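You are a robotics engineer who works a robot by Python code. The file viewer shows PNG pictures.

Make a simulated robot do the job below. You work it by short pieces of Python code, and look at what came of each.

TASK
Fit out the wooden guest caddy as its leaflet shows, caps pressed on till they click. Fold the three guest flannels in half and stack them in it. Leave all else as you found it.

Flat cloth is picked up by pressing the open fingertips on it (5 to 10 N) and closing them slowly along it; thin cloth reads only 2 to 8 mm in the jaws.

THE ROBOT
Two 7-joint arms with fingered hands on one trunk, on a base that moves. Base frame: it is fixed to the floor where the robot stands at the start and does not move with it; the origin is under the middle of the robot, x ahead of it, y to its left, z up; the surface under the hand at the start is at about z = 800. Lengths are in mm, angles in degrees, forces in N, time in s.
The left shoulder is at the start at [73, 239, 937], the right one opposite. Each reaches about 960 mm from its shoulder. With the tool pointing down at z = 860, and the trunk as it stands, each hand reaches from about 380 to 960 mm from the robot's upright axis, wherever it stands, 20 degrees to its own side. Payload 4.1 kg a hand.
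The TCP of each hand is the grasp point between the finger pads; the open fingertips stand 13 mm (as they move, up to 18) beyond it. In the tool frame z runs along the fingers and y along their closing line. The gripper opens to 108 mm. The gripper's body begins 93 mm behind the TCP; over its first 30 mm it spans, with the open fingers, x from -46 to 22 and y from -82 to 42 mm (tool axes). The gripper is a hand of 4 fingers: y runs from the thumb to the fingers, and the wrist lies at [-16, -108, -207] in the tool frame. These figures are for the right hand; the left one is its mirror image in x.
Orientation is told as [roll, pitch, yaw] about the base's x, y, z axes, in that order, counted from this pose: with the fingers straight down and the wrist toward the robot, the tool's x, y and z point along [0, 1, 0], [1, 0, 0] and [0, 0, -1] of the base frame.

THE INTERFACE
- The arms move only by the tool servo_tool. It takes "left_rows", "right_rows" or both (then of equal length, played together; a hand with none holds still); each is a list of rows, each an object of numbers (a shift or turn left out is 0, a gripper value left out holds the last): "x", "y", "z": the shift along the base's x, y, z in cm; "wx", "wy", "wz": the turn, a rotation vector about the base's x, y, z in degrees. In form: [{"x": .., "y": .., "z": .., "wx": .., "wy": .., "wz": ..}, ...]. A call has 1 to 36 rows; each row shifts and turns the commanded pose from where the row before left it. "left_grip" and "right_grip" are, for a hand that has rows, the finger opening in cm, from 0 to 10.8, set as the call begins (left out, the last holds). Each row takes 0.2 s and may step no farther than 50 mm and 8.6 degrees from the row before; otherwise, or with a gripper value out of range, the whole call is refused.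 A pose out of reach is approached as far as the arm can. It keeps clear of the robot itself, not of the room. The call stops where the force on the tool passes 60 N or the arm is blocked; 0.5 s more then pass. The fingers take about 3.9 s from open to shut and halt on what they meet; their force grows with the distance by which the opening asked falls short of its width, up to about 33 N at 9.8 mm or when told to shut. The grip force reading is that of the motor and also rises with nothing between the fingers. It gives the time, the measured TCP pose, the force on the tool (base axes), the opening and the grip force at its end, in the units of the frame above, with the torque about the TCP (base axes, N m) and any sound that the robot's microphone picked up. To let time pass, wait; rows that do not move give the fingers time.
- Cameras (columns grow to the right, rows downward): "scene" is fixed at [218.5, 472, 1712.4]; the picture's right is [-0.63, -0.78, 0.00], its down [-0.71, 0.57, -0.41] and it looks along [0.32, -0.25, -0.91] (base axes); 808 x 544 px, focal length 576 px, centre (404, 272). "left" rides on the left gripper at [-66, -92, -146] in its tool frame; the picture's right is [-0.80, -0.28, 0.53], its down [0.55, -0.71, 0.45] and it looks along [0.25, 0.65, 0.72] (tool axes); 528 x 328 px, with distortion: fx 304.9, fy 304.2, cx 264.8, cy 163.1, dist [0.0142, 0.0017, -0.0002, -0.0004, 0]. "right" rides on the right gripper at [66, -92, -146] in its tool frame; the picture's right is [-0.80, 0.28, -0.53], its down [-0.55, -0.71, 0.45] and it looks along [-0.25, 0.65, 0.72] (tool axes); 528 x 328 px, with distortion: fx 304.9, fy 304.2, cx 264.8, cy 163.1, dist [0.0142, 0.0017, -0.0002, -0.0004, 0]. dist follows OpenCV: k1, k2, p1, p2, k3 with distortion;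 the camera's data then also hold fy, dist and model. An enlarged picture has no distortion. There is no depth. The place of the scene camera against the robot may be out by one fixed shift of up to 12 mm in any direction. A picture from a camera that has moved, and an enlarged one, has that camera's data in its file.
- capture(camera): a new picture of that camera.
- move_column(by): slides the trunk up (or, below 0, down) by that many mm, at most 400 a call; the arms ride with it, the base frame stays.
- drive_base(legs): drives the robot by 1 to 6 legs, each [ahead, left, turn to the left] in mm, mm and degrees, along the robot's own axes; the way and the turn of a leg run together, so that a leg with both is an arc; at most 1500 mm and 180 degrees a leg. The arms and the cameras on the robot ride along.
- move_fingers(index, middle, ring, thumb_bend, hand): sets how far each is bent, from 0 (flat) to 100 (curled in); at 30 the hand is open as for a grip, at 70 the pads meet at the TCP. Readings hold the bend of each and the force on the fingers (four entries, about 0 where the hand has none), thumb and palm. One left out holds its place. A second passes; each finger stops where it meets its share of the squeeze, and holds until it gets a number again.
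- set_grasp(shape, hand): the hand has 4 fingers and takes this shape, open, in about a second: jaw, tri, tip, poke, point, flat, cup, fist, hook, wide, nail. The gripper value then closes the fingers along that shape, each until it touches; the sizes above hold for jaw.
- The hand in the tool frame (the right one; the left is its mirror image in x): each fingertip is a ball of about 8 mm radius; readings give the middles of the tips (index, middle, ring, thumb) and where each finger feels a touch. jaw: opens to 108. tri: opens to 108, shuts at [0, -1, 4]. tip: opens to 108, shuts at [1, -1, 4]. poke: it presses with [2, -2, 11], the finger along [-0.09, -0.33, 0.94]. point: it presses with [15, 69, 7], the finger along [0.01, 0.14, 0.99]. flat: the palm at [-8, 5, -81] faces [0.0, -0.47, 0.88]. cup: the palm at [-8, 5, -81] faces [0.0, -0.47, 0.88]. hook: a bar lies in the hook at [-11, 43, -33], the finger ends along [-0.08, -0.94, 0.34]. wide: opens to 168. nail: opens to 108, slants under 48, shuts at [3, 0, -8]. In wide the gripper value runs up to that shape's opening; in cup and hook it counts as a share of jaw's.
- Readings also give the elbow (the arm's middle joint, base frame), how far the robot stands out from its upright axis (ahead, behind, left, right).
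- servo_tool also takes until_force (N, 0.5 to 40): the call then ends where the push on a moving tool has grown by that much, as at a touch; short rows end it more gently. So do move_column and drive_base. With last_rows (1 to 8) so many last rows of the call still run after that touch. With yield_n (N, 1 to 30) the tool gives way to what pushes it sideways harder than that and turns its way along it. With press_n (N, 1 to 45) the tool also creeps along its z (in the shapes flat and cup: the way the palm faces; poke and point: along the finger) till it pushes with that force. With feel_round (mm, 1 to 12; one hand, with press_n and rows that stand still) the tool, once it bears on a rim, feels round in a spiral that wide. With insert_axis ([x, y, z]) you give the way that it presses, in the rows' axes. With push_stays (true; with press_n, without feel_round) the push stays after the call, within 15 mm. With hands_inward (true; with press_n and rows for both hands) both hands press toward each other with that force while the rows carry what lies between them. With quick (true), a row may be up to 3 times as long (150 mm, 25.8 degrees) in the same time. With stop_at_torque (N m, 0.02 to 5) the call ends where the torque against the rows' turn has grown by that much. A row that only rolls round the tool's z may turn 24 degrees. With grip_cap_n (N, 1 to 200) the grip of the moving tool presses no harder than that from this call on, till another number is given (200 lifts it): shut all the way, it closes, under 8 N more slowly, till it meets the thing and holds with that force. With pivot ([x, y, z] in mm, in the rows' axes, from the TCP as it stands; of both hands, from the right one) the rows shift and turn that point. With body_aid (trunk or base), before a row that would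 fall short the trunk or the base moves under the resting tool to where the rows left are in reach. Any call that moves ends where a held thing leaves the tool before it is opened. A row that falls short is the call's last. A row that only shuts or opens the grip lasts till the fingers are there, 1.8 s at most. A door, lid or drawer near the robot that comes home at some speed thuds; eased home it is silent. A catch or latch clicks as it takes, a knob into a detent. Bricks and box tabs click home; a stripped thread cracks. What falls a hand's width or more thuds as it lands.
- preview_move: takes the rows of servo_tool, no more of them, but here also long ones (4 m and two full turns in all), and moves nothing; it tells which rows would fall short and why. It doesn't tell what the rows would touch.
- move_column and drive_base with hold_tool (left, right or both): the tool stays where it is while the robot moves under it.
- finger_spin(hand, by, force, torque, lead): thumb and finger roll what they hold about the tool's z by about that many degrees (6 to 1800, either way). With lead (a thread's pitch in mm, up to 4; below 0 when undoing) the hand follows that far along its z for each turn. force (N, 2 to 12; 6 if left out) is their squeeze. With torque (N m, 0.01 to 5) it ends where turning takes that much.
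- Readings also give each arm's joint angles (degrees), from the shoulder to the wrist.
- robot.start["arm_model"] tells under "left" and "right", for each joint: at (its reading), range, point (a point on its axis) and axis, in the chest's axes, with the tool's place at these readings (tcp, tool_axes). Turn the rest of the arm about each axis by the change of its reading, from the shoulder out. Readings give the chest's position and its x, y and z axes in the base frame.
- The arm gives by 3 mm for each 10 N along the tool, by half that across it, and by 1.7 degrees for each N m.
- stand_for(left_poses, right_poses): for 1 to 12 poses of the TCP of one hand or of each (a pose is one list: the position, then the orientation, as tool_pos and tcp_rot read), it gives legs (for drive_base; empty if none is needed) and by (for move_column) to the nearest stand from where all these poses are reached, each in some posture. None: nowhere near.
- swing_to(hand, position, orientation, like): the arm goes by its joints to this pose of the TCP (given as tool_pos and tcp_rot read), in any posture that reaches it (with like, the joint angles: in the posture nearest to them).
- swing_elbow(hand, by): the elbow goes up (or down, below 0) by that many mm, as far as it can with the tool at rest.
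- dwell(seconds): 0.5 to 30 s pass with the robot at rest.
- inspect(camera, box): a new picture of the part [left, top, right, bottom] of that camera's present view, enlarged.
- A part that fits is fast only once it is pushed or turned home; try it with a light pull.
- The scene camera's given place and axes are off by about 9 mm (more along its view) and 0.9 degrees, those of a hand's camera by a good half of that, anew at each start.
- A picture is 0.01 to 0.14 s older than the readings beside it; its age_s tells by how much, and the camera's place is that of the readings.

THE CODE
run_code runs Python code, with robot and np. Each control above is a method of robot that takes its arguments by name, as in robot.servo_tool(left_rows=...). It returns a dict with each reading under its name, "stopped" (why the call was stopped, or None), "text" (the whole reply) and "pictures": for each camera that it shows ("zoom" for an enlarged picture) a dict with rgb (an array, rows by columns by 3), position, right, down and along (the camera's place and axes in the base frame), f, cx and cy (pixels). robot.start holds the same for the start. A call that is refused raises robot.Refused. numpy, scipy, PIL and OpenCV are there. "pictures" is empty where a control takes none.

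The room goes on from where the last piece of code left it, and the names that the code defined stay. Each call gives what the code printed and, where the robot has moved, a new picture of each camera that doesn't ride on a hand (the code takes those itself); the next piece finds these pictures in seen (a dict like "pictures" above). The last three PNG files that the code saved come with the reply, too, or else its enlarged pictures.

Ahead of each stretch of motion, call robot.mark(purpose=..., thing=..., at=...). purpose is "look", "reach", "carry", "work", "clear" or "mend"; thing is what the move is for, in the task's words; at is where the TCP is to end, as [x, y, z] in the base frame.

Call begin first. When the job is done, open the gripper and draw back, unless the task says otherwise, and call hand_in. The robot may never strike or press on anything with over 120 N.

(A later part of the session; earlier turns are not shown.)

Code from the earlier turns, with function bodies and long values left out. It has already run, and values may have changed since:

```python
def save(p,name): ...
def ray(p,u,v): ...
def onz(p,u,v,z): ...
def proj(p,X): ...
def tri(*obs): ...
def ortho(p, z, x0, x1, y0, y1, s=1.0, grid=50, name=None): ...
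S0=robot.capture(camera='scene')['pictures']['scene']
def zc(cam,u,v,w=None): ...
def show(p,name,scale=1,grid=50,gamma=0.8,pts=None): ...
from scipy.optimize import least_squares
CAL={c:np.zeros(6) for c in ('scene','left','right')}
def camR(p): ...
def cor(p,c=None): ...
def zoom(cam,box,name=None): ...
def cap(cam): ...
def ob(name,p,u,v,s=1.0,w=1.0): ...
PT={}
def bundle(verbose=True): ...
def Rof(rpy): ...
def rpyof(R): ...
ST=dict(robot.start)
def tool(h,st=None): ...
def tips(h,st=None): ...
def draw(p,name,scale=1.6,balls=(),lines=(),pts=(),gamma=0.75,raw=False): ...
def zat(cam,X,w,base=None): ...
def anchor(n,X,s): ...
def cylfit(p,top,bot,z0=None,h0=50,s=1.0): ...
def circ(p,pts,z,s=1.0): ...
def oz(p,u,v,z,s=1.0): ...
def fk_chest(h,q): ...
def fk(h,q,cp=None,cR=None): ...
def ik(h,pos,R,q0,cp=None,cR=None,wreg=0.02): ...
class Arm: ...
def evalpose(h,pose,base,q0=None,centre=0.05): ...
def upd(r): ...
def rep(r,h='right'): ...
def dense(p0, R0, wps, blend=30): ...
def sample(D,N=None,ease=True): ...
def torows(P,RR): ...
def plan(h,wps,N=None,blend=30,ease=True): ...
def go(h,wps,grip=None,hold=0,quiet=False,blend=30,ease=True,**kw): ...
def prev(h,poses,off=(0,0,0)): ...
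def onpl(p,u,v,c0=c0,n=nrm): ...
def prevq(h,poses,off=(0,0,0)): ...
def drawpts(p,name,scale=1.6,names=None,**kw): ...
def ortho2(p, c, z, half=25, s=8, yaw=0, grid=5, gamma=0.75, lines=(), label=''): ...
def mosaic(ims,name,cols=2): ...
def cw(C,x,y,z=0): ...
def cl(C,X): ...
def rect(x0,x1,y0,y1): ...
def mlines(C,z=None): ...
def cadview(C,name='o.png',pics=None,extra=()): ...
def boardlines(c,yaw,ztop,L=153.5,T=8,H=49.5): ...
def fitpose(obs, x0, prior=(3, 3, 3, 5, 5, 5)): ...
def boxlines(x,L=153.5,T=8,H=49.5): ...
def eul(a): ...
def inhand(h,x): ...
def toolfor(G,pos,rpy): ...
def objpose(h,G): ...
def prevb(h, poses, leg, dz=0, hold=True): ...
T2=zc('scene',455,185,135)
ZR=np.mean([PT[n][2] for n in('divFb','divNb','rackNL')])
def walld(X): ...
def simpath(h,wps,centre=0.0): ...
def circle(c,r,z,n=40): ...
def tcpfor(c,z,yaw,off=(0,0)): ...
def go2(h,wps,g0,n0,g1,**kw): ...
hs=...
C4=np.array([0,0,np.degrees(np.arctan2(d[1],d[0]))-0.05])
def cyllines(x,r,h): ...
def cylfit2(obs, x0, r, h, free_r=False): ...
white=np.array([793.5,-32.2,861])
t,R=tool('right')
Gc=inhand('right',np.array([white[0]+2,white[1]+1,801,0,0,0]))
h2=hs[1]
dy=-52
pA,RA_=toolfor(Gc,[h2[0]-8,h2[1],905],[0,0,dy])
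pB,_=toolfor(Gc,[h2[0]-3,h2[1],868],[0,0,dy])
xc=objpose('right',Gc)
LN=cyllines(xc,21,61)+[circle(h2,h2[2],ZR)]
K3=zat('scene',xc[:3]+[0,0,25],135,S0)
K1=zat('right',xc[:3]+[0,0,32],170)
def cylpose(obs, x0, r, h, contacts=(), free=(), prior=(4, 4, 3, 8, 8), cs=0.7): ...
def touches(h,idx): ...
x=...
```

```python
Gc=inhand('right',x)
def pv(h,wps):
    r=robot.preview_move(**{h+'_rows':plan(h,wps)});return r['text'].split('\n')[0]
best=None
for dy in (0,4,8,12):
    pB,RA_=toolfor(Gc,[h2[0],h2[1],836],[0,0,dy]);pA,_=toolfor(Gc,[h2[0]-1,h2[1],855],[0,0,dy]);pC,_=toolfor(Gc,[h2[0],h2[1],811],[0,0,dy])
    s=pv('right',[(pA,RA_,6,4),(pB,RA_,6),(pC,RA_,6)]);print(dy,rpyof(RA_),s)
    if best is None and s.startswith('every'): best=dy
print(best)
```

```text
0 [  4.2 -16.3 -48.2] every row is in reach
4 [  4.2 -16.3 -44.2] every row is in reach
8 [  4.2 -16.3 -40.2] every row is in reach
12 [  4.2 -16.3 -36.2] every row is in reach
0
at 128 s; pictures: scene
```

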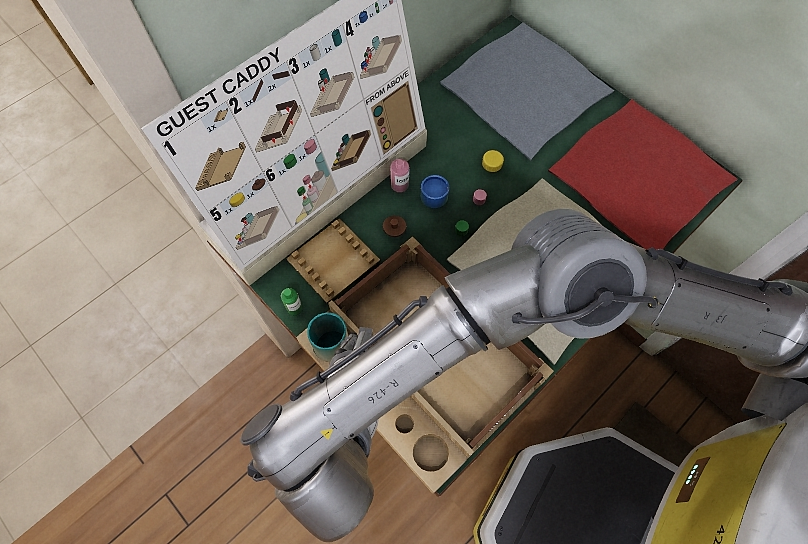

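```python
pB,RA_=toolfor(Gc,[h2[0],h2[1],835],[0,0,1]);pA,_=toolfor(Gc,[h2[0]-1,h2[1],855],[0,0,1])
r=go('right',[(pA,RA_,6,4),(pB,RA_,6)],hold=1)
xc=objpose('right',Gc);print(xc,h2,tips('right'),[cl(C4,X) for X in tips('right')])
K1=zat('right',xc[:3]+[0,0,28],190);draw(K1,'a.png',2.0,lines=cyllines(xc,20.8,61)+[circle(h2,h2[2],ZR)])
```

```text
t=131.3 stop=None 
 right pos [401.8, 409.0, 876.8] rot [4.4, -16.2, -47.1] F [-0.2, 0.5, -1.4] T [0.08, -0.02, -0.13] open 43.8 gf 13.7 ff [8.3, 6.0, 0.0, 0.0, 12.5, 0.0]
   tips [[11.8, 58.6, 4.4], [-9.9, 51.3, 5.1], [-27.8, -7.9, -59.4], [2.7, 0.9, -0.4]] q [122.5, 5.3, -109.5, 65.8, -82.5, 103.2, -40.6] elbow [281.0, 205.0, 1196.0] 
  ['right_touch: [[9.8, 49.6, -5.8], [-7.5, 46.4, 3.1], -, [2.9, 6.2, 1.3]]', "right joints allow a turn about the tool's z of: [10.0, -130.0]"]
[420.5 390.1 835.4   0.2  -0.1   1.1] [419.6 391.4  22.4] [[449.6 375.3 889.8]
 [429.5 365.3 885.5]
 [362.2 404.3 929.4]
 [404.2 410.3 877.6]] [array([-65.9, 181.4]), array([-86.8, 173.1]), array([-150.6,  217.6]), array([-108.2,  220.1])]
at 131 s; pictures: scene, a.png
```

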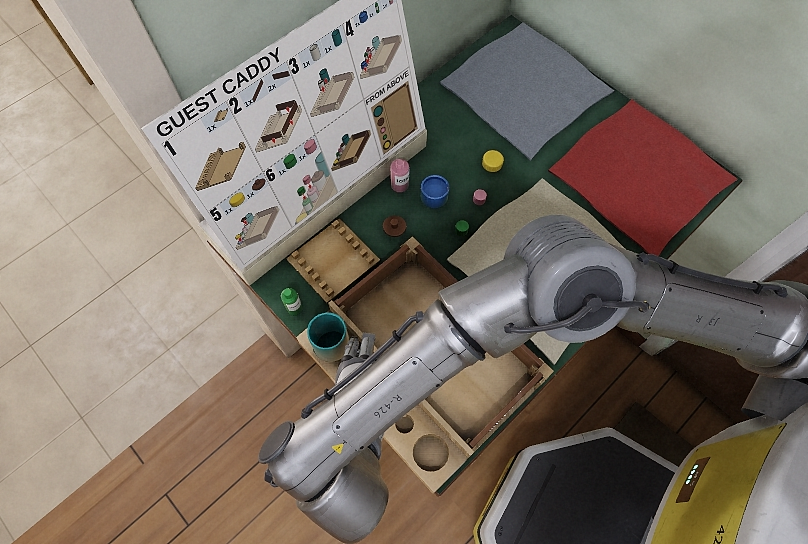

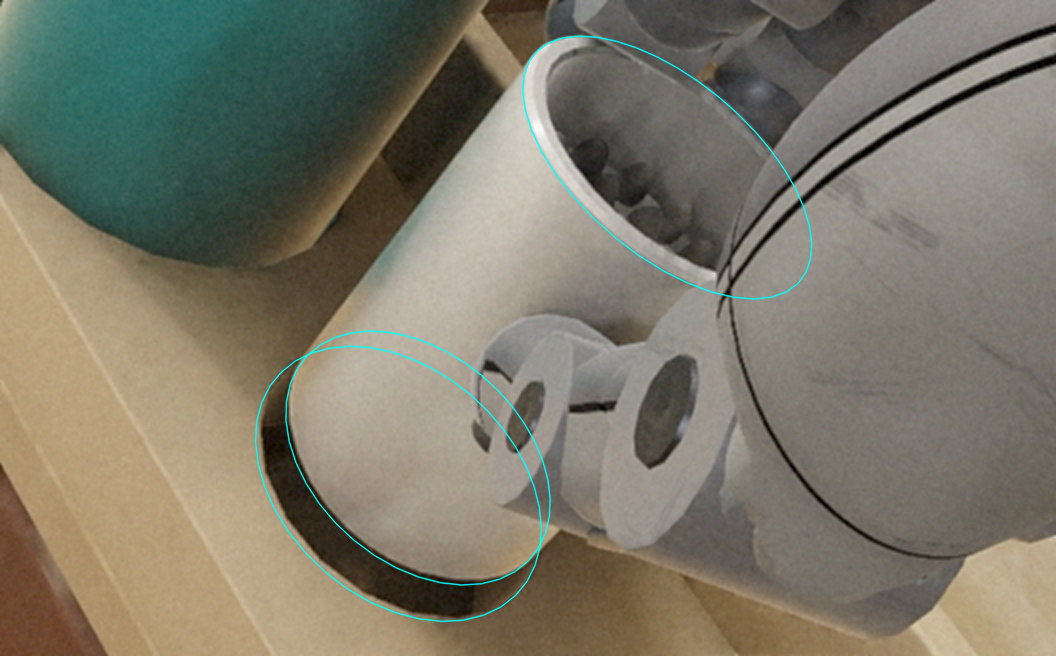

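```python
t,R=tool('right')
r=go('right',[(t+[-0.7,1.0,-2],R,2,1),(t+[-0.7,1.0,-25.5],R,5)],until_force=6)
xc=objpose('right',Gc);print(xc,h2,[cl(C4,X) for X in tips('right')])
K1=zat('right',xc[:3]+[0,0,35],190);draw(K1,'a.png',2.0,lines=cyllines(xc,20.8,61)+[circle(h2,h2[2],ZR)])
```

```text
t=133.7 stop=stopped in row 8 (right hand): the force on the tool changed by as much as was asked; the commanded pose now lies on the row's line, as far along as the tool got 
 right pos [401.3, 410.6, 854.4] rot [4.4, -16.3, -47.1] F [-0.5, -0.5, 1.9] T [0.29, 0.29, 0.1] open 44.2 gf 13.7 ff [7.8, 6.2, 0.0, 0.1, 12.6, 0.0]
   tips [[11.5, 58.7, 4.2], [-9.9, 51.3, 5.1], [-27.8, -7.9, -59.4], [2.7, 0.9, -0.4]] q [120.7, 3.9, -110.2, 65.2, -83.2, 102.4, -39.3] elbow [283.0, 211.0, 1181.0] 
  ['right_touch: [[9.5, 50.4, -6.7], [-7.8, 45.9, 2.8], -, [2.5, 5.7, 1.0]]', "right joints allow a turn about the tool's z of: [10.0, -130.0]", "stopped in row 8 (right hand): the force on the tool changed by as much as was asked; the commanded pose now lies on the row's line, as far along as the tool got"]
[420.  391.6 813.1   0.1  -0.2   1.1] [419.6 391.4  22.4] [array([-66.5, 182.8]), array([-87.2, 174.7]), array([-151. ,  219.3]), array([-108.6,  221.7])]
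at 134 s; pictures: scene, a.png
```

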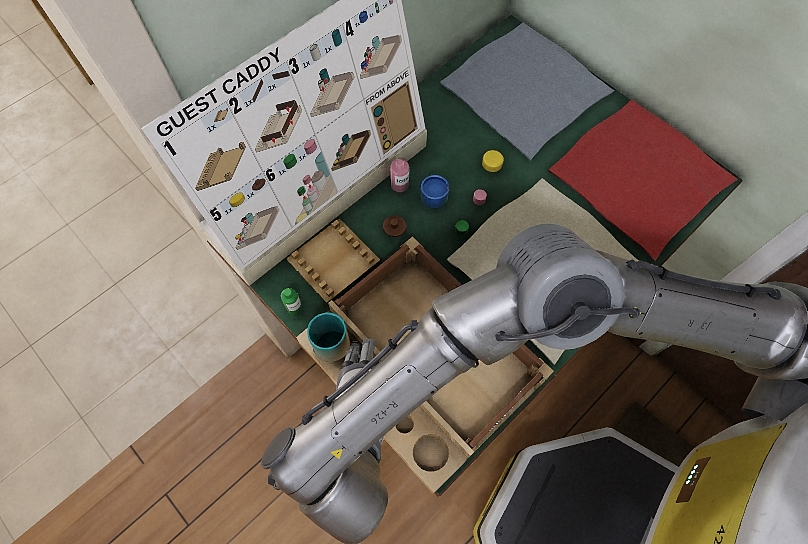

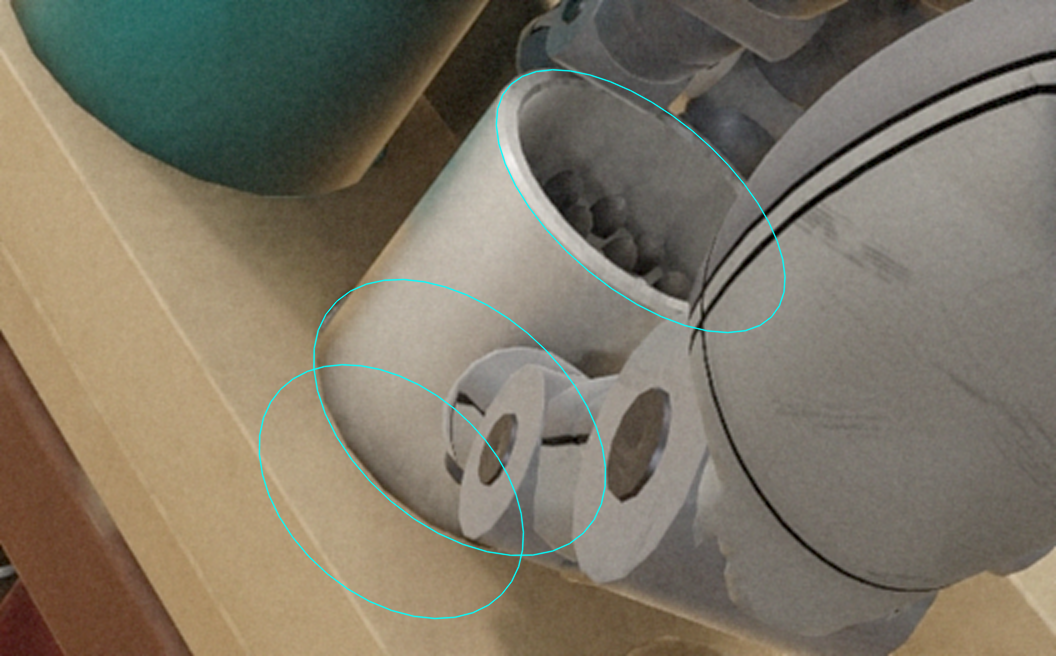

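```python
t,R=tool('right')
robot.mark(purpose='clear',thing='white cup of cotton buds',at=[t[0],t[1],915])
r=upd(robot.move_fingers(index=29,middle=36.5,thumb_bend=64,hand='right'));rep(r)
blue=np.array([611.5,82.4,831.8]);h5=hs[4]
pg=tcpfor(blue,828.5,-25,(-1,-1))
print(prevq('right',[[t[0],t[1],915,*rpyof(R)],[*pg[:2],880,0,0,-25],[*pg,0,0,-25],[*pg[:2],900,0,0,-25],[260,378,900,0,0,10],[260,378,841,0,0,10]]))
wps=[([t[0]-3,t[1],916],None,12,15),([pg[0]-10,pg[1]+15,912],[0,0,-25],40,25),([pg[0],pg[1],862],None,14)]
rows=plan('right',wps);print(len(rows),[round(q['z'],1) for q in rows])
r=upd(robot.servo_tool(right_rows=rows[:5]));rep(r)
robot.mark(purpose='reach',thing='blue jar',at=list(pg))
r=upd(robot.servo_tool(right_rows=rows[5:],right_grip=6.4));rep(r)
R2=cap('right');draw(R2,'r.png',lines=[circle(blue,25.5,831.8),circle(blue,25.5,800)],balls=[(X,8) for X in tips('right')])
H1s=zc('scene',345,350,135);draw(H1s,'a.png',1.2,lines=[circle(h,h[2],ZR) for h in hs])
```

```text
t=134.9 stop=None 
 right pos [401.7, 410.5, 854.2] rot [4.4, -16.3, -47.1] F [0.6, 0.2, 1.7] T [0.21, 0.36, 0.01] open 66.6 gf 0.0 ff [0.0, 0.7, 0.0, 0.0, 0.1, 0.0]
   tips [[11.8, 63.4, 3.3], [-9.9, 51.7, 5.6], [-27.8, -7.9, -59.4], [-0.5, -17.5, 2.1]] q [120.7, 3.9, -110.2, 65.2, -83.2, 102.3, -39.3] elbow [283.0, 211.0, 1181.0] 
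  ['left_mean force: [0.15, -0.85, 0.5]', 'right_mean force: [-0.03, 0.31, 2.13]', 'right_touch: [-, [-11.8, 53.8, 7.5], -, -]']
every row is in reach
19 [0.5, 1.2, 1.2, 1.2, 1.3, 0.9, -0.0, -0.0, -0.0, -0.0, -0.0, -0.0, -0.0, -0.0, -0.4, -1.5, -1.3, -1.3, -0.5]
t=136.4 stop=None 
 right pos [399.0, 410.2, 906.8] rot [4.4, -16.2, -47.1] F [0.5, 1.0, -1.1] T [-0.03, 0.0, -0.15] open 63.0 gf 0.0 ff [0.0, 0.1, 0.1, 0.1, 0.0, 0.0]
   tips [[9.2, 61.1, 2.9], [-9.2, 52.4, 5.1], [-27.8, -7.9, -59.4], [-0.2, -16.0, 3.8]] q [124.8, 6.6, -108.2, 65.5, -81.9, 105.0, -42.6] elbow [276.0, 200.0, 1212.0] 
  ["right joints allow a turn about the tool's z of: [0.0, -130.0]"]
t=139.6 stop=None 
 right pos [612.3, 82.2, 862.4] rot [-0.2, 0.1, -24.9] F [-0.9, -1.1, -0.8] T [0.35, -0.06, 0.07] open 64.0 gf 0.1 ff [0.0, 0.1, 0.1, 0.1, 0.1, 0.0]
   tips [[9.1, 39.8, 3.9], [-9.0, 40.8, 4.3], [-27.8, -7.9, -59.4], [-3.6, -39.3, 3.2]] q [112.6, 62.3, -115.5, 92.3, -100.4, 70.1, -82.1] elbow [369.0, -157.0, 1212.0] 
  ["right joints allow a turn about the tool's z of: [280.0, -60.0]"]
at 140 s; pictures: scene, r.png, a.png
```

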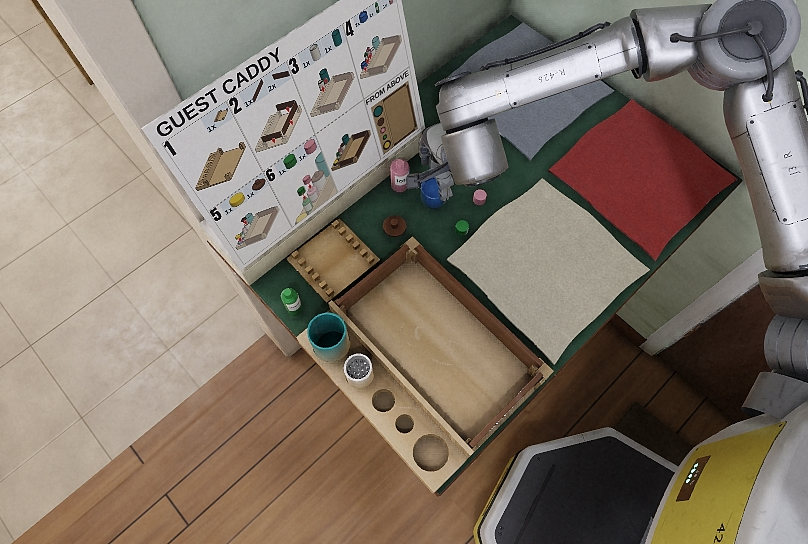

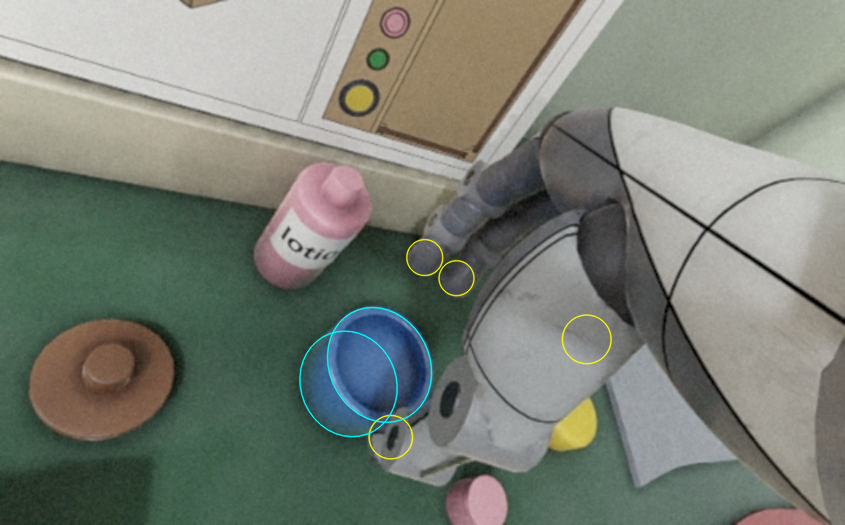

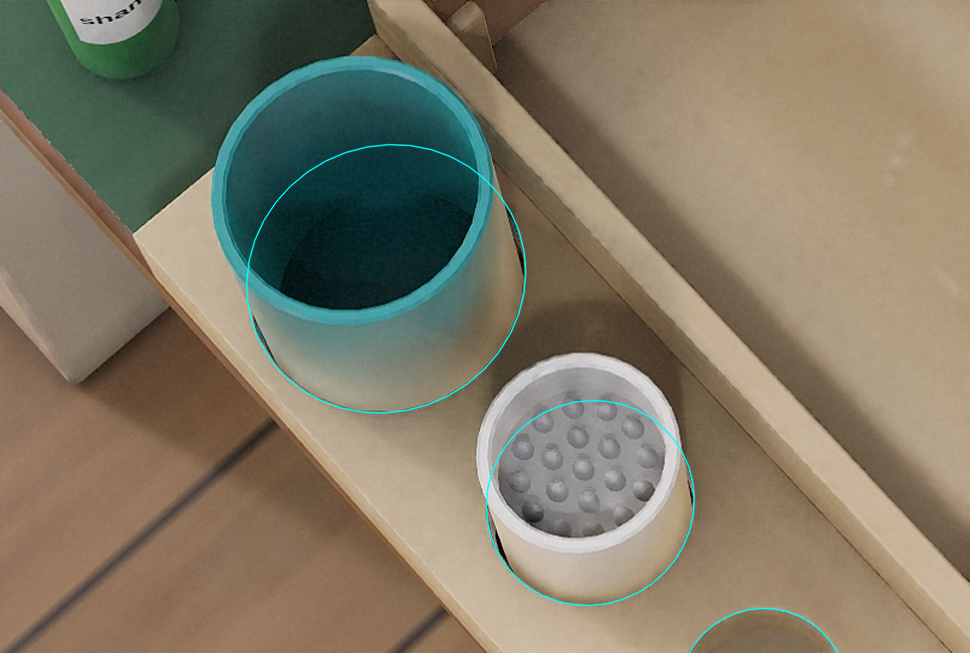

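```python
Pk=zat('right',np.array([670,117,845]),130);show(Pk,'a.png',1.6)
Bl=zat('right',np.array([603,183,812]),120);show(Bl,'b.png',1.6)
Bj=zat('right',blue-[0,0,10],120);draw(Bj,'c.png',lines=[circle(blue,25.5,831.8),circle(blue,25.5,800)])
pg=tcpfor(blue,829.3,-25,(-0.5,-1.5))
r=go('right',[(pg,[0,0,-25],8)],until_force=8,quiet=True)
r=upd(robot.servo_tool(right_rows=[dict(x=0)]*2,right_grip=0,grip_cap_n=12));rep(r)
```

```text
t=143.6 stop=None 
 right pos [613.1, 82.8, 829.9] rot [-0.1, 0.1, -25.0] F [1.2, 0.7, -0.1] T [0.01, 0.17, -0.07] open 41.9 gf 11.8 ff [6.5, 5.6, 0.0, 0.1, 11.9, 0.1]
   tips [[10.0, 26.0, 3.9], [-9.4, 25.7, 3.7], [-27.5, -6.8, -66.3], [-3.0, -32.7, 2.8]] q [110.1, 60.6, -116.8, 92.4, -102.5, 67.6, -78.8] elbow [378.0, -149.0, 1200.0] 
  ['left_mean force: [1.24, -0.65, -0.03]', 'right_mean force: [0.86, 0.9, -0.24]', 'right_touch: [[8.4, 21.4, 3.8], [-6.9, 21.4, 3.4], -, [-2.9, -27.5, 2.2]]', "right joints allow a turn about the tool's z of: [290.0, -60.0]"]
at 144 s; pictures: scene, a.png, b.png, c.png
```

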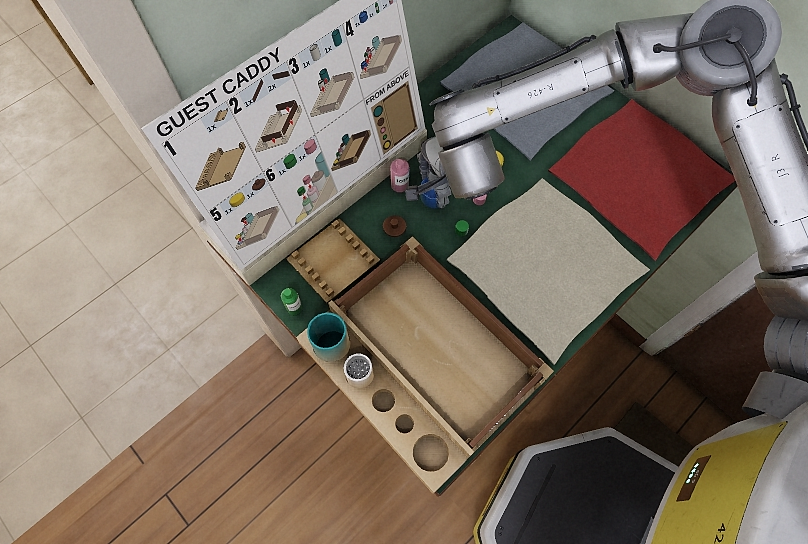

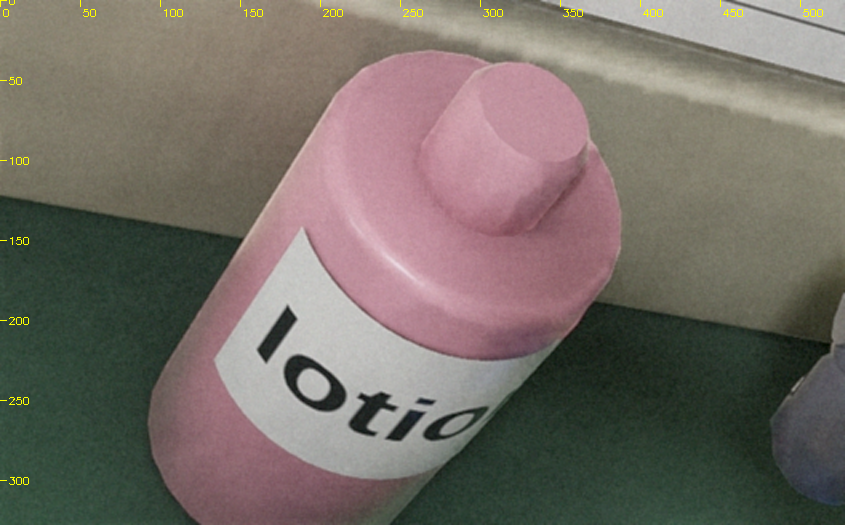

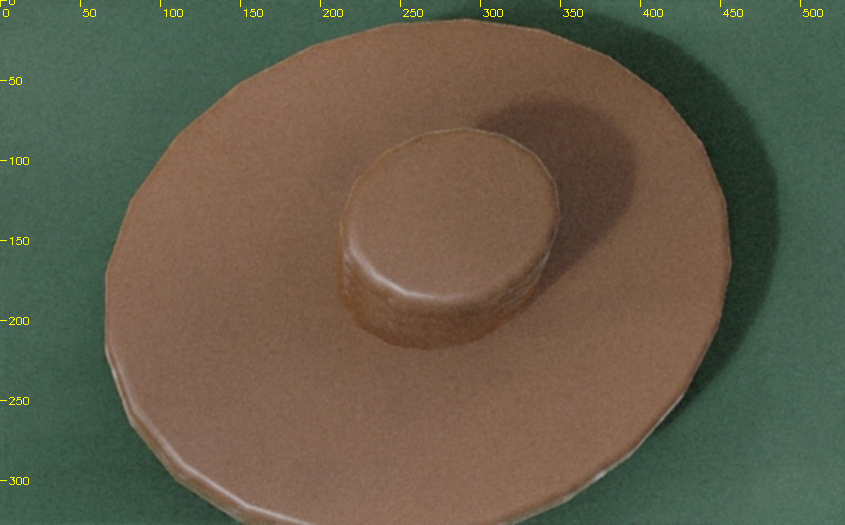

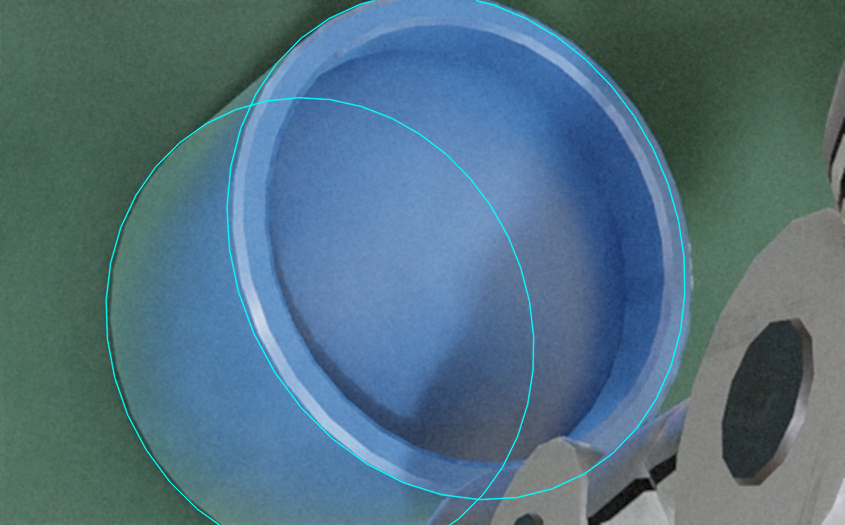

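```python
t,R=tool('right');c=t+R@[0.5,-2.6,0];Gc=inhand('right',np.array([c[0],c[1],800,0,0,0]))
robot.mark(purpose='carry',thing='blue jar',at=[h5[0],h5[1],843])
pA,RA_=toolfor(Gc,[h5[0],h5[1],882],[0,0,35]);pB,_=toolfor(Gc,[h5[0],h5[1],837],[0,0,35])
r=go('right',[([t[0]-8,t[1],915],None,18,30),(pA,RA_,38,16),(pB,RA_,9)],hold=1)
xc=objpose('right',Gc);print(xc,h5)
LN=cyllines(xc,25.3,32.3)+[circle(h5,h5[2],ZR)]
K1=zat('right',xc[:3]+[0,0,14],170);draw(K1,'a.png',2.0,lines=LN)
K3=zat('scene',xc[:3]+[0,0,15],135,S0);draw(K3,'c.png',1.2,lines=LN)
```

```text
t=148.7 stop=None 
 right pos [262.6, 378.1, 865.6] rot [0.2, 0.0, 10.0] F [0.3, -0.8, 1.4] T [0.37, 0.37, 0.08] open 41.0 gf 11.8 ff [5.8, 5.6, 0.0, 0.1, 11.9, 0.0]
   tips [[10.0, 26.0, 3.9], [-9.4, 25.7, 3.7], [-26.1, -4.0, -70.2], [-3.0, -32.7, 2.8]] q [127.2, 22.3, -98.2, 109.5, -94.6, 74.5, -56.5] elbow [305.0, 114.0, 1268.0] 
  ['right_touch: [[7.5, 21.2, 3.3], [-7.2, 21.1, 3.6], -, [-2.9, -27.9, 2.3]]', "right joints allow a turn about the tool's z of: [340.0, -90.0]"]
[260.  378.3 835.7   0.2  -0.2  35. ] [260.1 377.7  26.9]
at 149 s; pictures: scene, a.png, c.png
```

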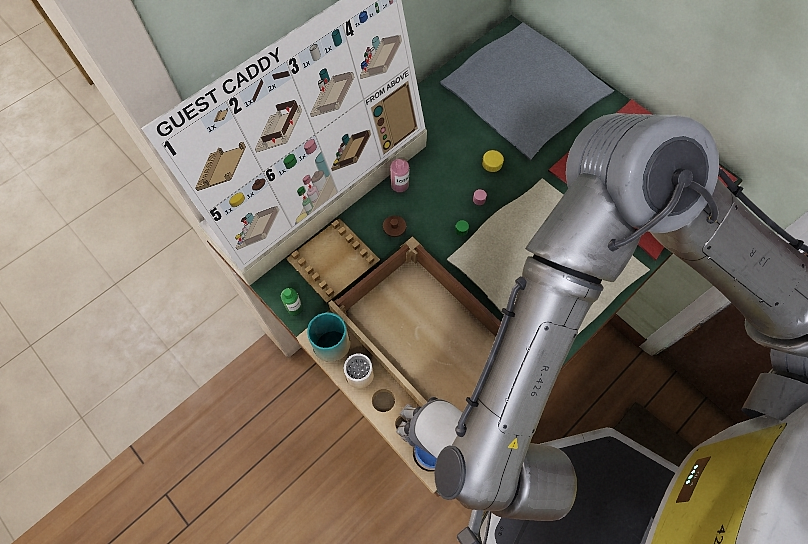

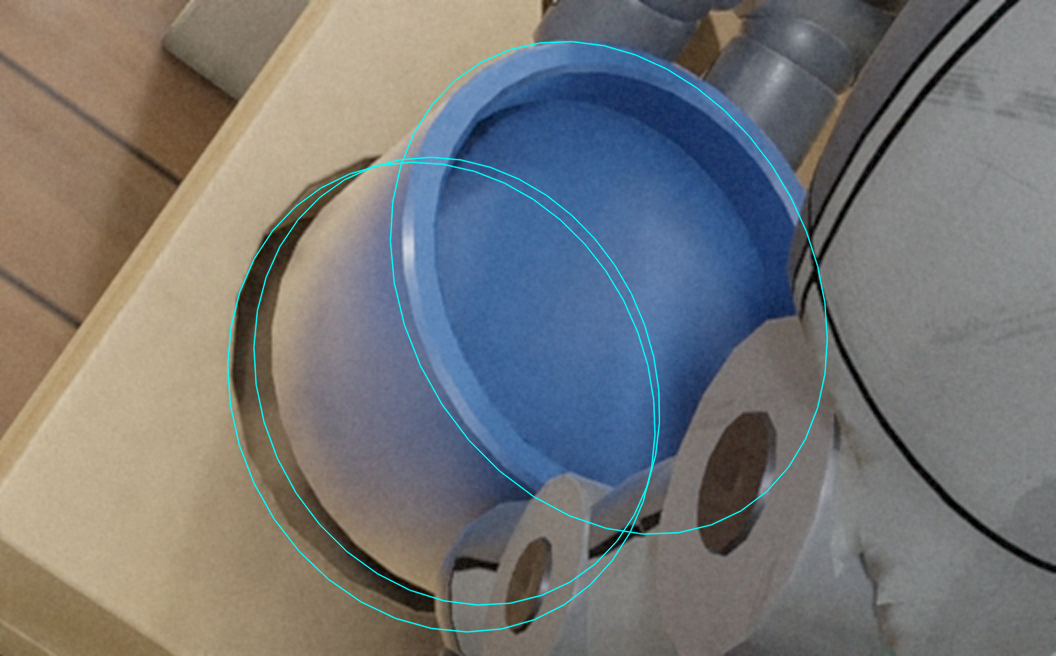

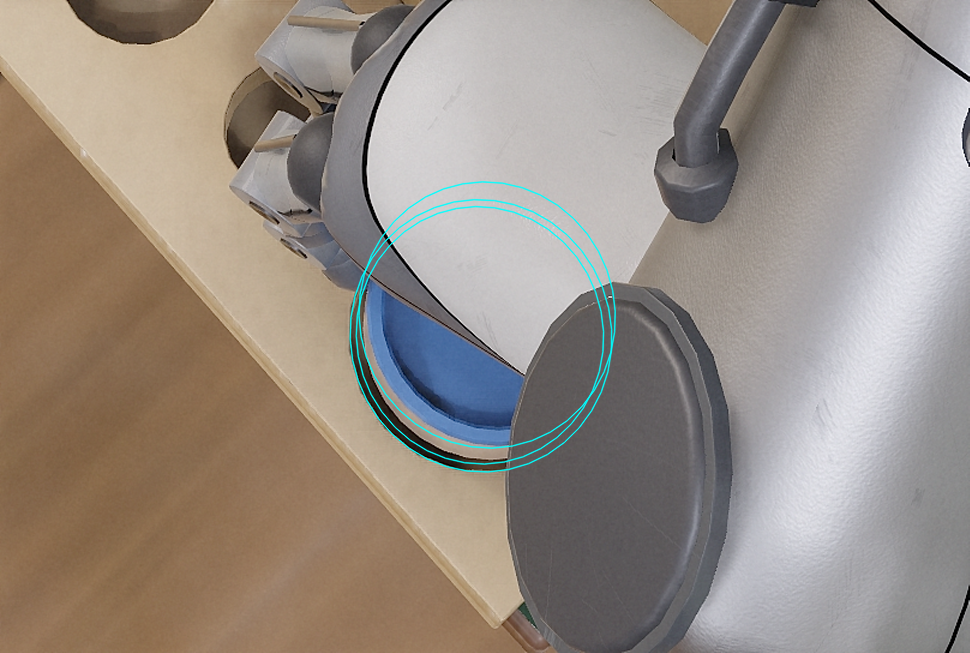

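```python
t,R=tool('right')
r=go('right',[([t[0],t[1]+0.3,842.5],R,5)],until_force=6)
xc=objpose('right',Gc);print(xc)
if xc[2]<817:
    robot.mark(purpose='clear',thing='blue jar',at=[t[0],t[1],900])
    r=upd(robot.servo_tool(right_rows=[dict(x=0)],right_grip=5.9));rep(r)
K1=zat('right',xc[:3]+[0,0,24],170);draw(K1,'a.png',2.0,lines=cyllines(np.array([h5[0],h5[1],811.5,0,0,0]),25.3,32.3)+[circle(h5,h5[2],ZR)])
ob('pbot',Pk,530,112,1.6);ob('pbot',T2,85,160,1.2);ob('knob',Bl,451,214,1.6)
bundle(False);print({c:np.round(v,2).tolist() for c,v in CAL.items()},PT['pbot'],PT['gbot'],PT['knob'])
```

```text
t=150.6 stop=None 
 right pos [262.9, 378.4, 845.2] rot [0.3, -0.2, 10.0] F [0.0, 1.1, 5.8] T [0.3, 0.01, 0.1] open 41.0 gf 11.1 ff [8.6, 7.2, 0.1, 0.0, 15.0, 0.0]
   tips [[10.0, 26.0, 3.9], [-9.7, 25.6, 4.0], [-26.1, -4.0, -70.2], [-3.0, -32.7, 2.8]] q [125.7, 20.6, -99.3, 109.8, -96.9, 73.9, -54.1] elbow [309.0, 124.0, 1256.0] 
  ['right_touch: [[9.6, 22.6, 7.3], [-9.0, 21.3, 5.7], -, [-3.5, -29.7, 4.8]]', "right joints allow a turn about the tool's z of: [330.0, -70.0]"]
[260.4 378.7 815.3   0.2  -0.4  35. ]
t=152.7 stop=None 
 right pos [262.7, 378.7, 845.5] rot [0.2, -0.1, 10.0] F [-0.8, -0.2, 0.2] T [0.27, -0.09, 0.14] open 59.8 gf 0.1 ff [0.1, 0.4, 0.0, 0.1, 0.0, 0.0]
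   tips [[8.7, 36.6, 4.2], [-10.4, 38.0, 4.0], [-27.3, -8.1, -60.0], [-3.9, -38.6, 3.4]] q [125.8, 20.6, -99.2, 109.6, -96.7, 74.0, -54.3] elbow [308.0, 124.0, 1256.0] 
  ['left_mean force: [1.18, -0.59, 1.37]', 'right_mean force: [-0.75, -0.15, 0.14]', 'right_touch: [-, [-14.8, 35.8, 12.6], -, -]', "right joints allow a turn about the tool's z of: [330.0, -70.0]"]
{'scene': [12.33, 9.79, -7.98, 0.13, -0.55, -0.79], 'left': [1.98, -0.62, -0.12, 0.35, 0.27, 0.31], 'right': [2.06, 6.96, -10.15, -0.1, 0.12, 0.04]} [670.  117.  873.5] [584.7 407.2 874.7] [602.5 181.5 826. ]
at 153 s; pictures: scene, a.png
```

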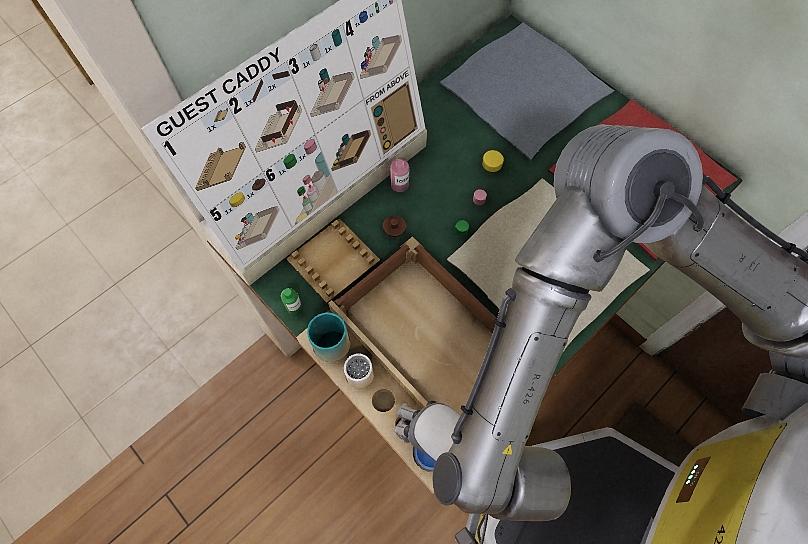

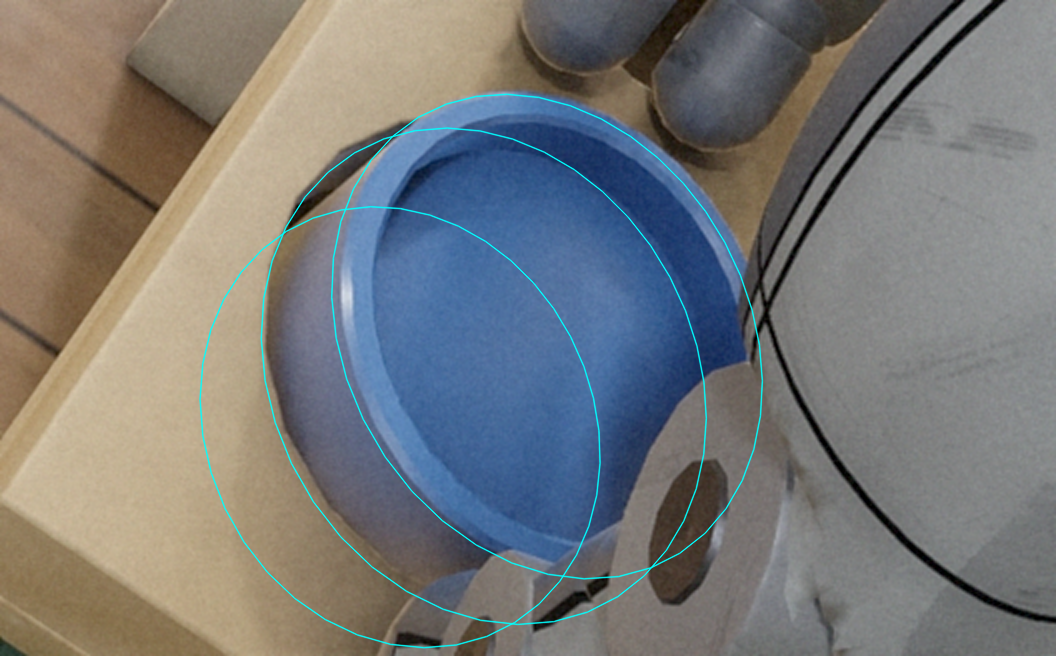

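```python
t,R=tool('right');gb=PT['gbot'].copy();h4=hs[3];h3=hs[2]
print('neck',circ(Pk,[(470,95),(590,130),(510,62),(550,162)],873.5,1.6))
pg=tcpfor(gb,871.5,-10,(0.3,1.5))
wps=[([t[0],t[1],925],None,18,22),([pg[0]-15,pg[1],928],[0,0,-10],36,15),([pg[0],pg[1],897],None,10)]
print(prevq('right',[[t[0],t[1],925,0,0,10],[*pg[:2],925,0,0,-10],[*pg,0,0,-10],[*pg[:2],975,0,0,-10],[317,383,975,0,0,0],[317,383,883,0,0,0]]))
rows=plan('right',wps)
r=upd(robot.servo_tool(right_rows=rows[:3]))
robot.mark(purpose='reach',thing='green shampoo bottle',at=list(pg))
r=upd(robot.servo_tool(right_rows=rows[3:],right_grip=2.6));rep(r)
K1=zat('right',gb-[0,0,25],170);draw(K1,'a.png',lines=[circle(gb,7.5,874.7),circle(gb,13.3,858),circle(gb,13.3,800)],balls=[(X,8) for X in tips('right')])
```

```text
neck (array([670. , 117. ,   6.1]), np.float64(0.3))
every row is in reach
t=157.1 stop=None 
 right pos [583.3, 405.9, 893.6] rot [-0.1, 0.2, -9.9] F [-1.5, -0.2, 2.0] T [0.13, -0.12, 0.07] open 27.2 gf 0.0 ff [0.0, 0.0, 0.0, 0.1, 0.1, 0.1]
   tips [[8.6, 19.9, 4.5], [-10.6, 20.8, 3.7], [-27.3, -8.1, -60.0], [-1.1, -21.8, 2.7]] q [111.8, 23.4, -103.6, 55.2, -91.5, 74.7, -95.3] elbow [368.0, 98.0, 1176.0] 
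  ["right joints allow a turn about the tool's z of: [40.0, -60.0]"]
at 157 s; pictures: scene, a.png
```

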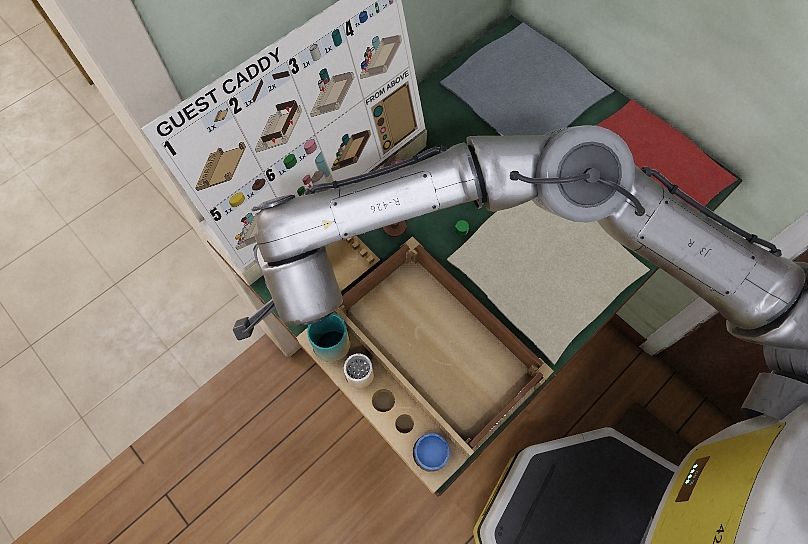

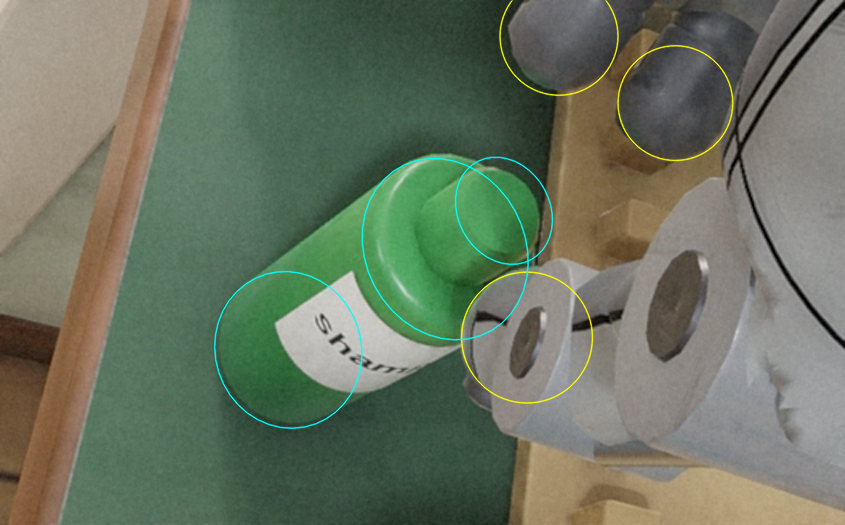

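```python
gb=np.array([584.5,407.3,873.8])
pg=tcpfor(gb,857.5,-30,(0.3,-0.8))
r=go('right',[([pg[0],pg[1],880],[0,0,-30],5,2),(pg,None,6)],grip=39,until_force=8)
r=upd(robot.servo_tool(right_rows=[dict(x=0)]*2,right_grip=0,grip_cap_n=10));rep(r)
def circ3(P):
    P=np.array(P,float)[:,:2];A=2*(P[1:]-P[0]);b=(P[1:]**2).sum(1)-(P[0]**2).sum();c=np.linalg.solve(A,b);return c,np.linalg.norm(P[0]-c)
print(circ3([ST['right_touch'][i] for i in (0,1,3)]),circ3([ST['right_fingertips'][i] for i in (0,1,3)]))
K1=zat('right',gb-[0,0,30],190);draw(K1,'a.png',lines=[circle(gb,6,873.8),circle(gb,13.3,858),circle(gb,13.3,800)])
```

```text
t=159.2 stop=None 
 right pos [585.3, 407.7, 858.0] rot [0.0, 0.0, -30.2] F [-0.7, -0.5, 1.0] T [0.3, -0.06, 0.1] open 38.7 gf 0.1 ff [0.0, 0.0, 0.0, 0.1, 0.1, 0.0]
   tips [[8.6, 26.7, 2.8], [-10.0, 26.9, 4.6], [-27.3, -8.1, -60.0], [-1.5, -27.9, 2.5]] q [108.9, 14.8, -106.0, 42.8, -89.6, 84.5, -82.4] elbow [356.0, 145.0, 1138.0] 
  ["right joints allow a turn about the tool's z of: [20.0, -80.0]"]
t=161.1 stop=None 
 right pos [584.9, 407.5, 857.5] rot [0.0, 0.0, -30.2] F [-0.2, -0.4, 0.3] T [0.28, -0.02, 0.12] open 19.8 gf 10.3 ff [4.8, 4.6, 0.0, 0.0, 8.8, 0.1]
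   tips [[8.8, 16.0, 3.7], [-8.2, 14.1, 3.8], [-26.8, -6.9, -65.9], [-1.5, -18.8, 1.9]] q [108.9, 14.9, -106.0, 43.0, -89.6, 84.4, -82.3] elbow [356.0, 145.0, 1138.0] 
  ['left_mean force: [1.46, 0.1, -0.76]', 'right_mean force: [-0.62, -0.51, 1.0]', 'right_touch: [[7.2, 10.6, 3.8], [-5.8, 10.2, 4.4], -, [-0.8, -12.7, 2.4]]', "right joints allow a turn about the tool's z of: [20.0, -80.0]"]
(array([ 1. , -0.3]), np.float64(12.529547021875414)) (array([ 2.1, -0.9]), np.float64(18.219223139125052))
at 161 s; pictures: scene, a.png
```

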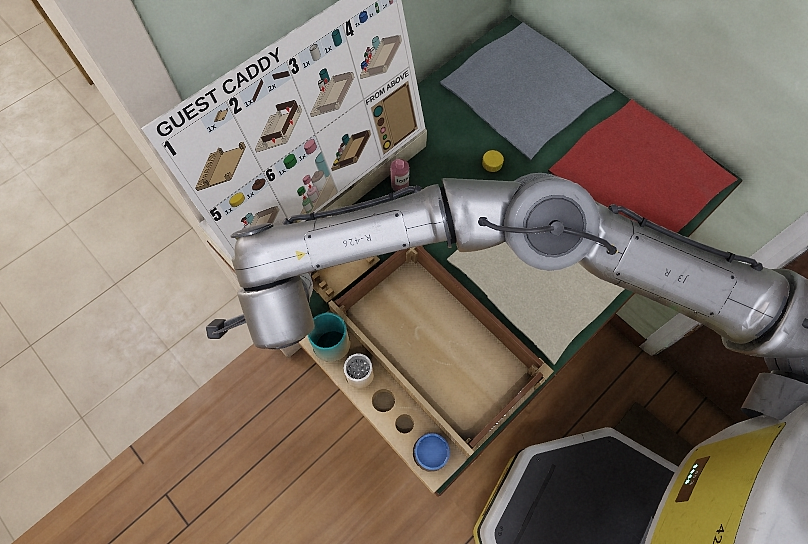

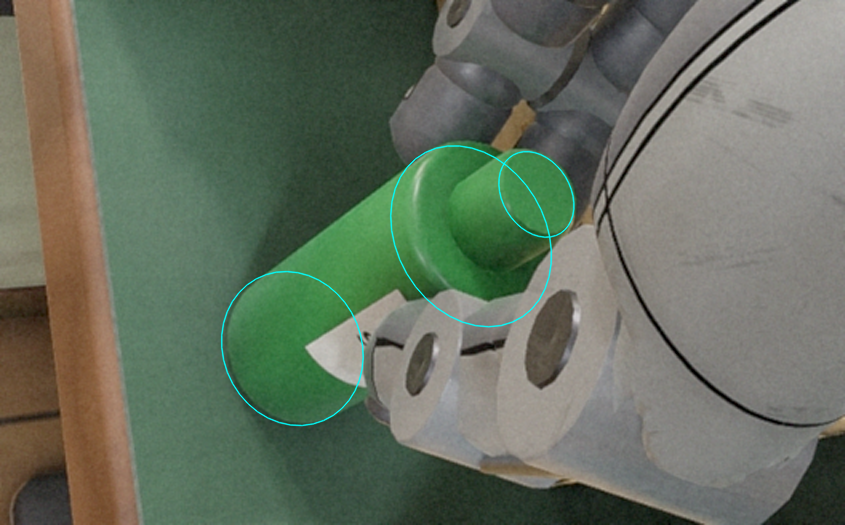

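```python
t,R=tool('right');Gc=inhand('right',np.array([gb[0]+0.2,gb[1],800,0,0,0]))
robot.mark(purpose='carry',thing='green shampoo bottle',at=[h4[0],h4[1],869])
pA,RA_=toolfor(Gc,[h4[0],h4[1],908],[0,0,35]);pB,_=toolfor(Gc,[h4[0],h4[1],837],[0,0,35])
r=go('right',[([t[0],t[1],968],None,22,24),(pA,RA_,36,24),(pB,RA_,12)],hold=1)
xc=objpose('right',Gc);print(xc,h4)
def botlines(x,r):
    R=eul(x[3:]);return cyllines(x,r,58)+[[x[:3]+R@np.array(P) for P in circle((0,0),6,73.8)]]
LN=botlines(xc,13.3)+[circle(h4,h4[2],ZR)]
K1=zat('right',xc[:3]+[0,0,33],150);draw(K1,'a.png',2.0,lines=LN)
K3=zat('scene',xc[:3]+[0,0,15],135,S0);draw(K3,'c.png',1.2,lines=LN)
```

```text
t=165.6 stop=None 
 right pos [317.0, 382.4, 895.4] rot [0.0, 0.2, 4.6] F [1.8, -1.5, -2.2] T [0.43, 0.22, 0.18] open 19.8 gf 10.1 ff [4.6, 4.7, 0.0, 0.0, 9.0, 0.0]
   tips [[9.2, 15.6, 4.4], [-8.2, 14.1, 3.8], [-27.1, -4.2, -71.0], [-1.2, -19.9, 2.9]] q [124.9, 26.8, -97.5, 102.6, -92.7, 77.8, -64.2] elbow [324.0, 86.0, 1263.0] 
  ['right_touch: [[7.3, 11.2, 4.3], [-5.6, 9.8, 4.2], -, [-0.9, -13.2, 3.4]]', "right joints allow a turn about the tool's z of: [330.0, -80.0]"]
[316.7 382.1 837.9   0.1   0.2  34.8] [316.7 382.6  14.4]
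at 166 s; pictures: scene, a.png, c.png
```

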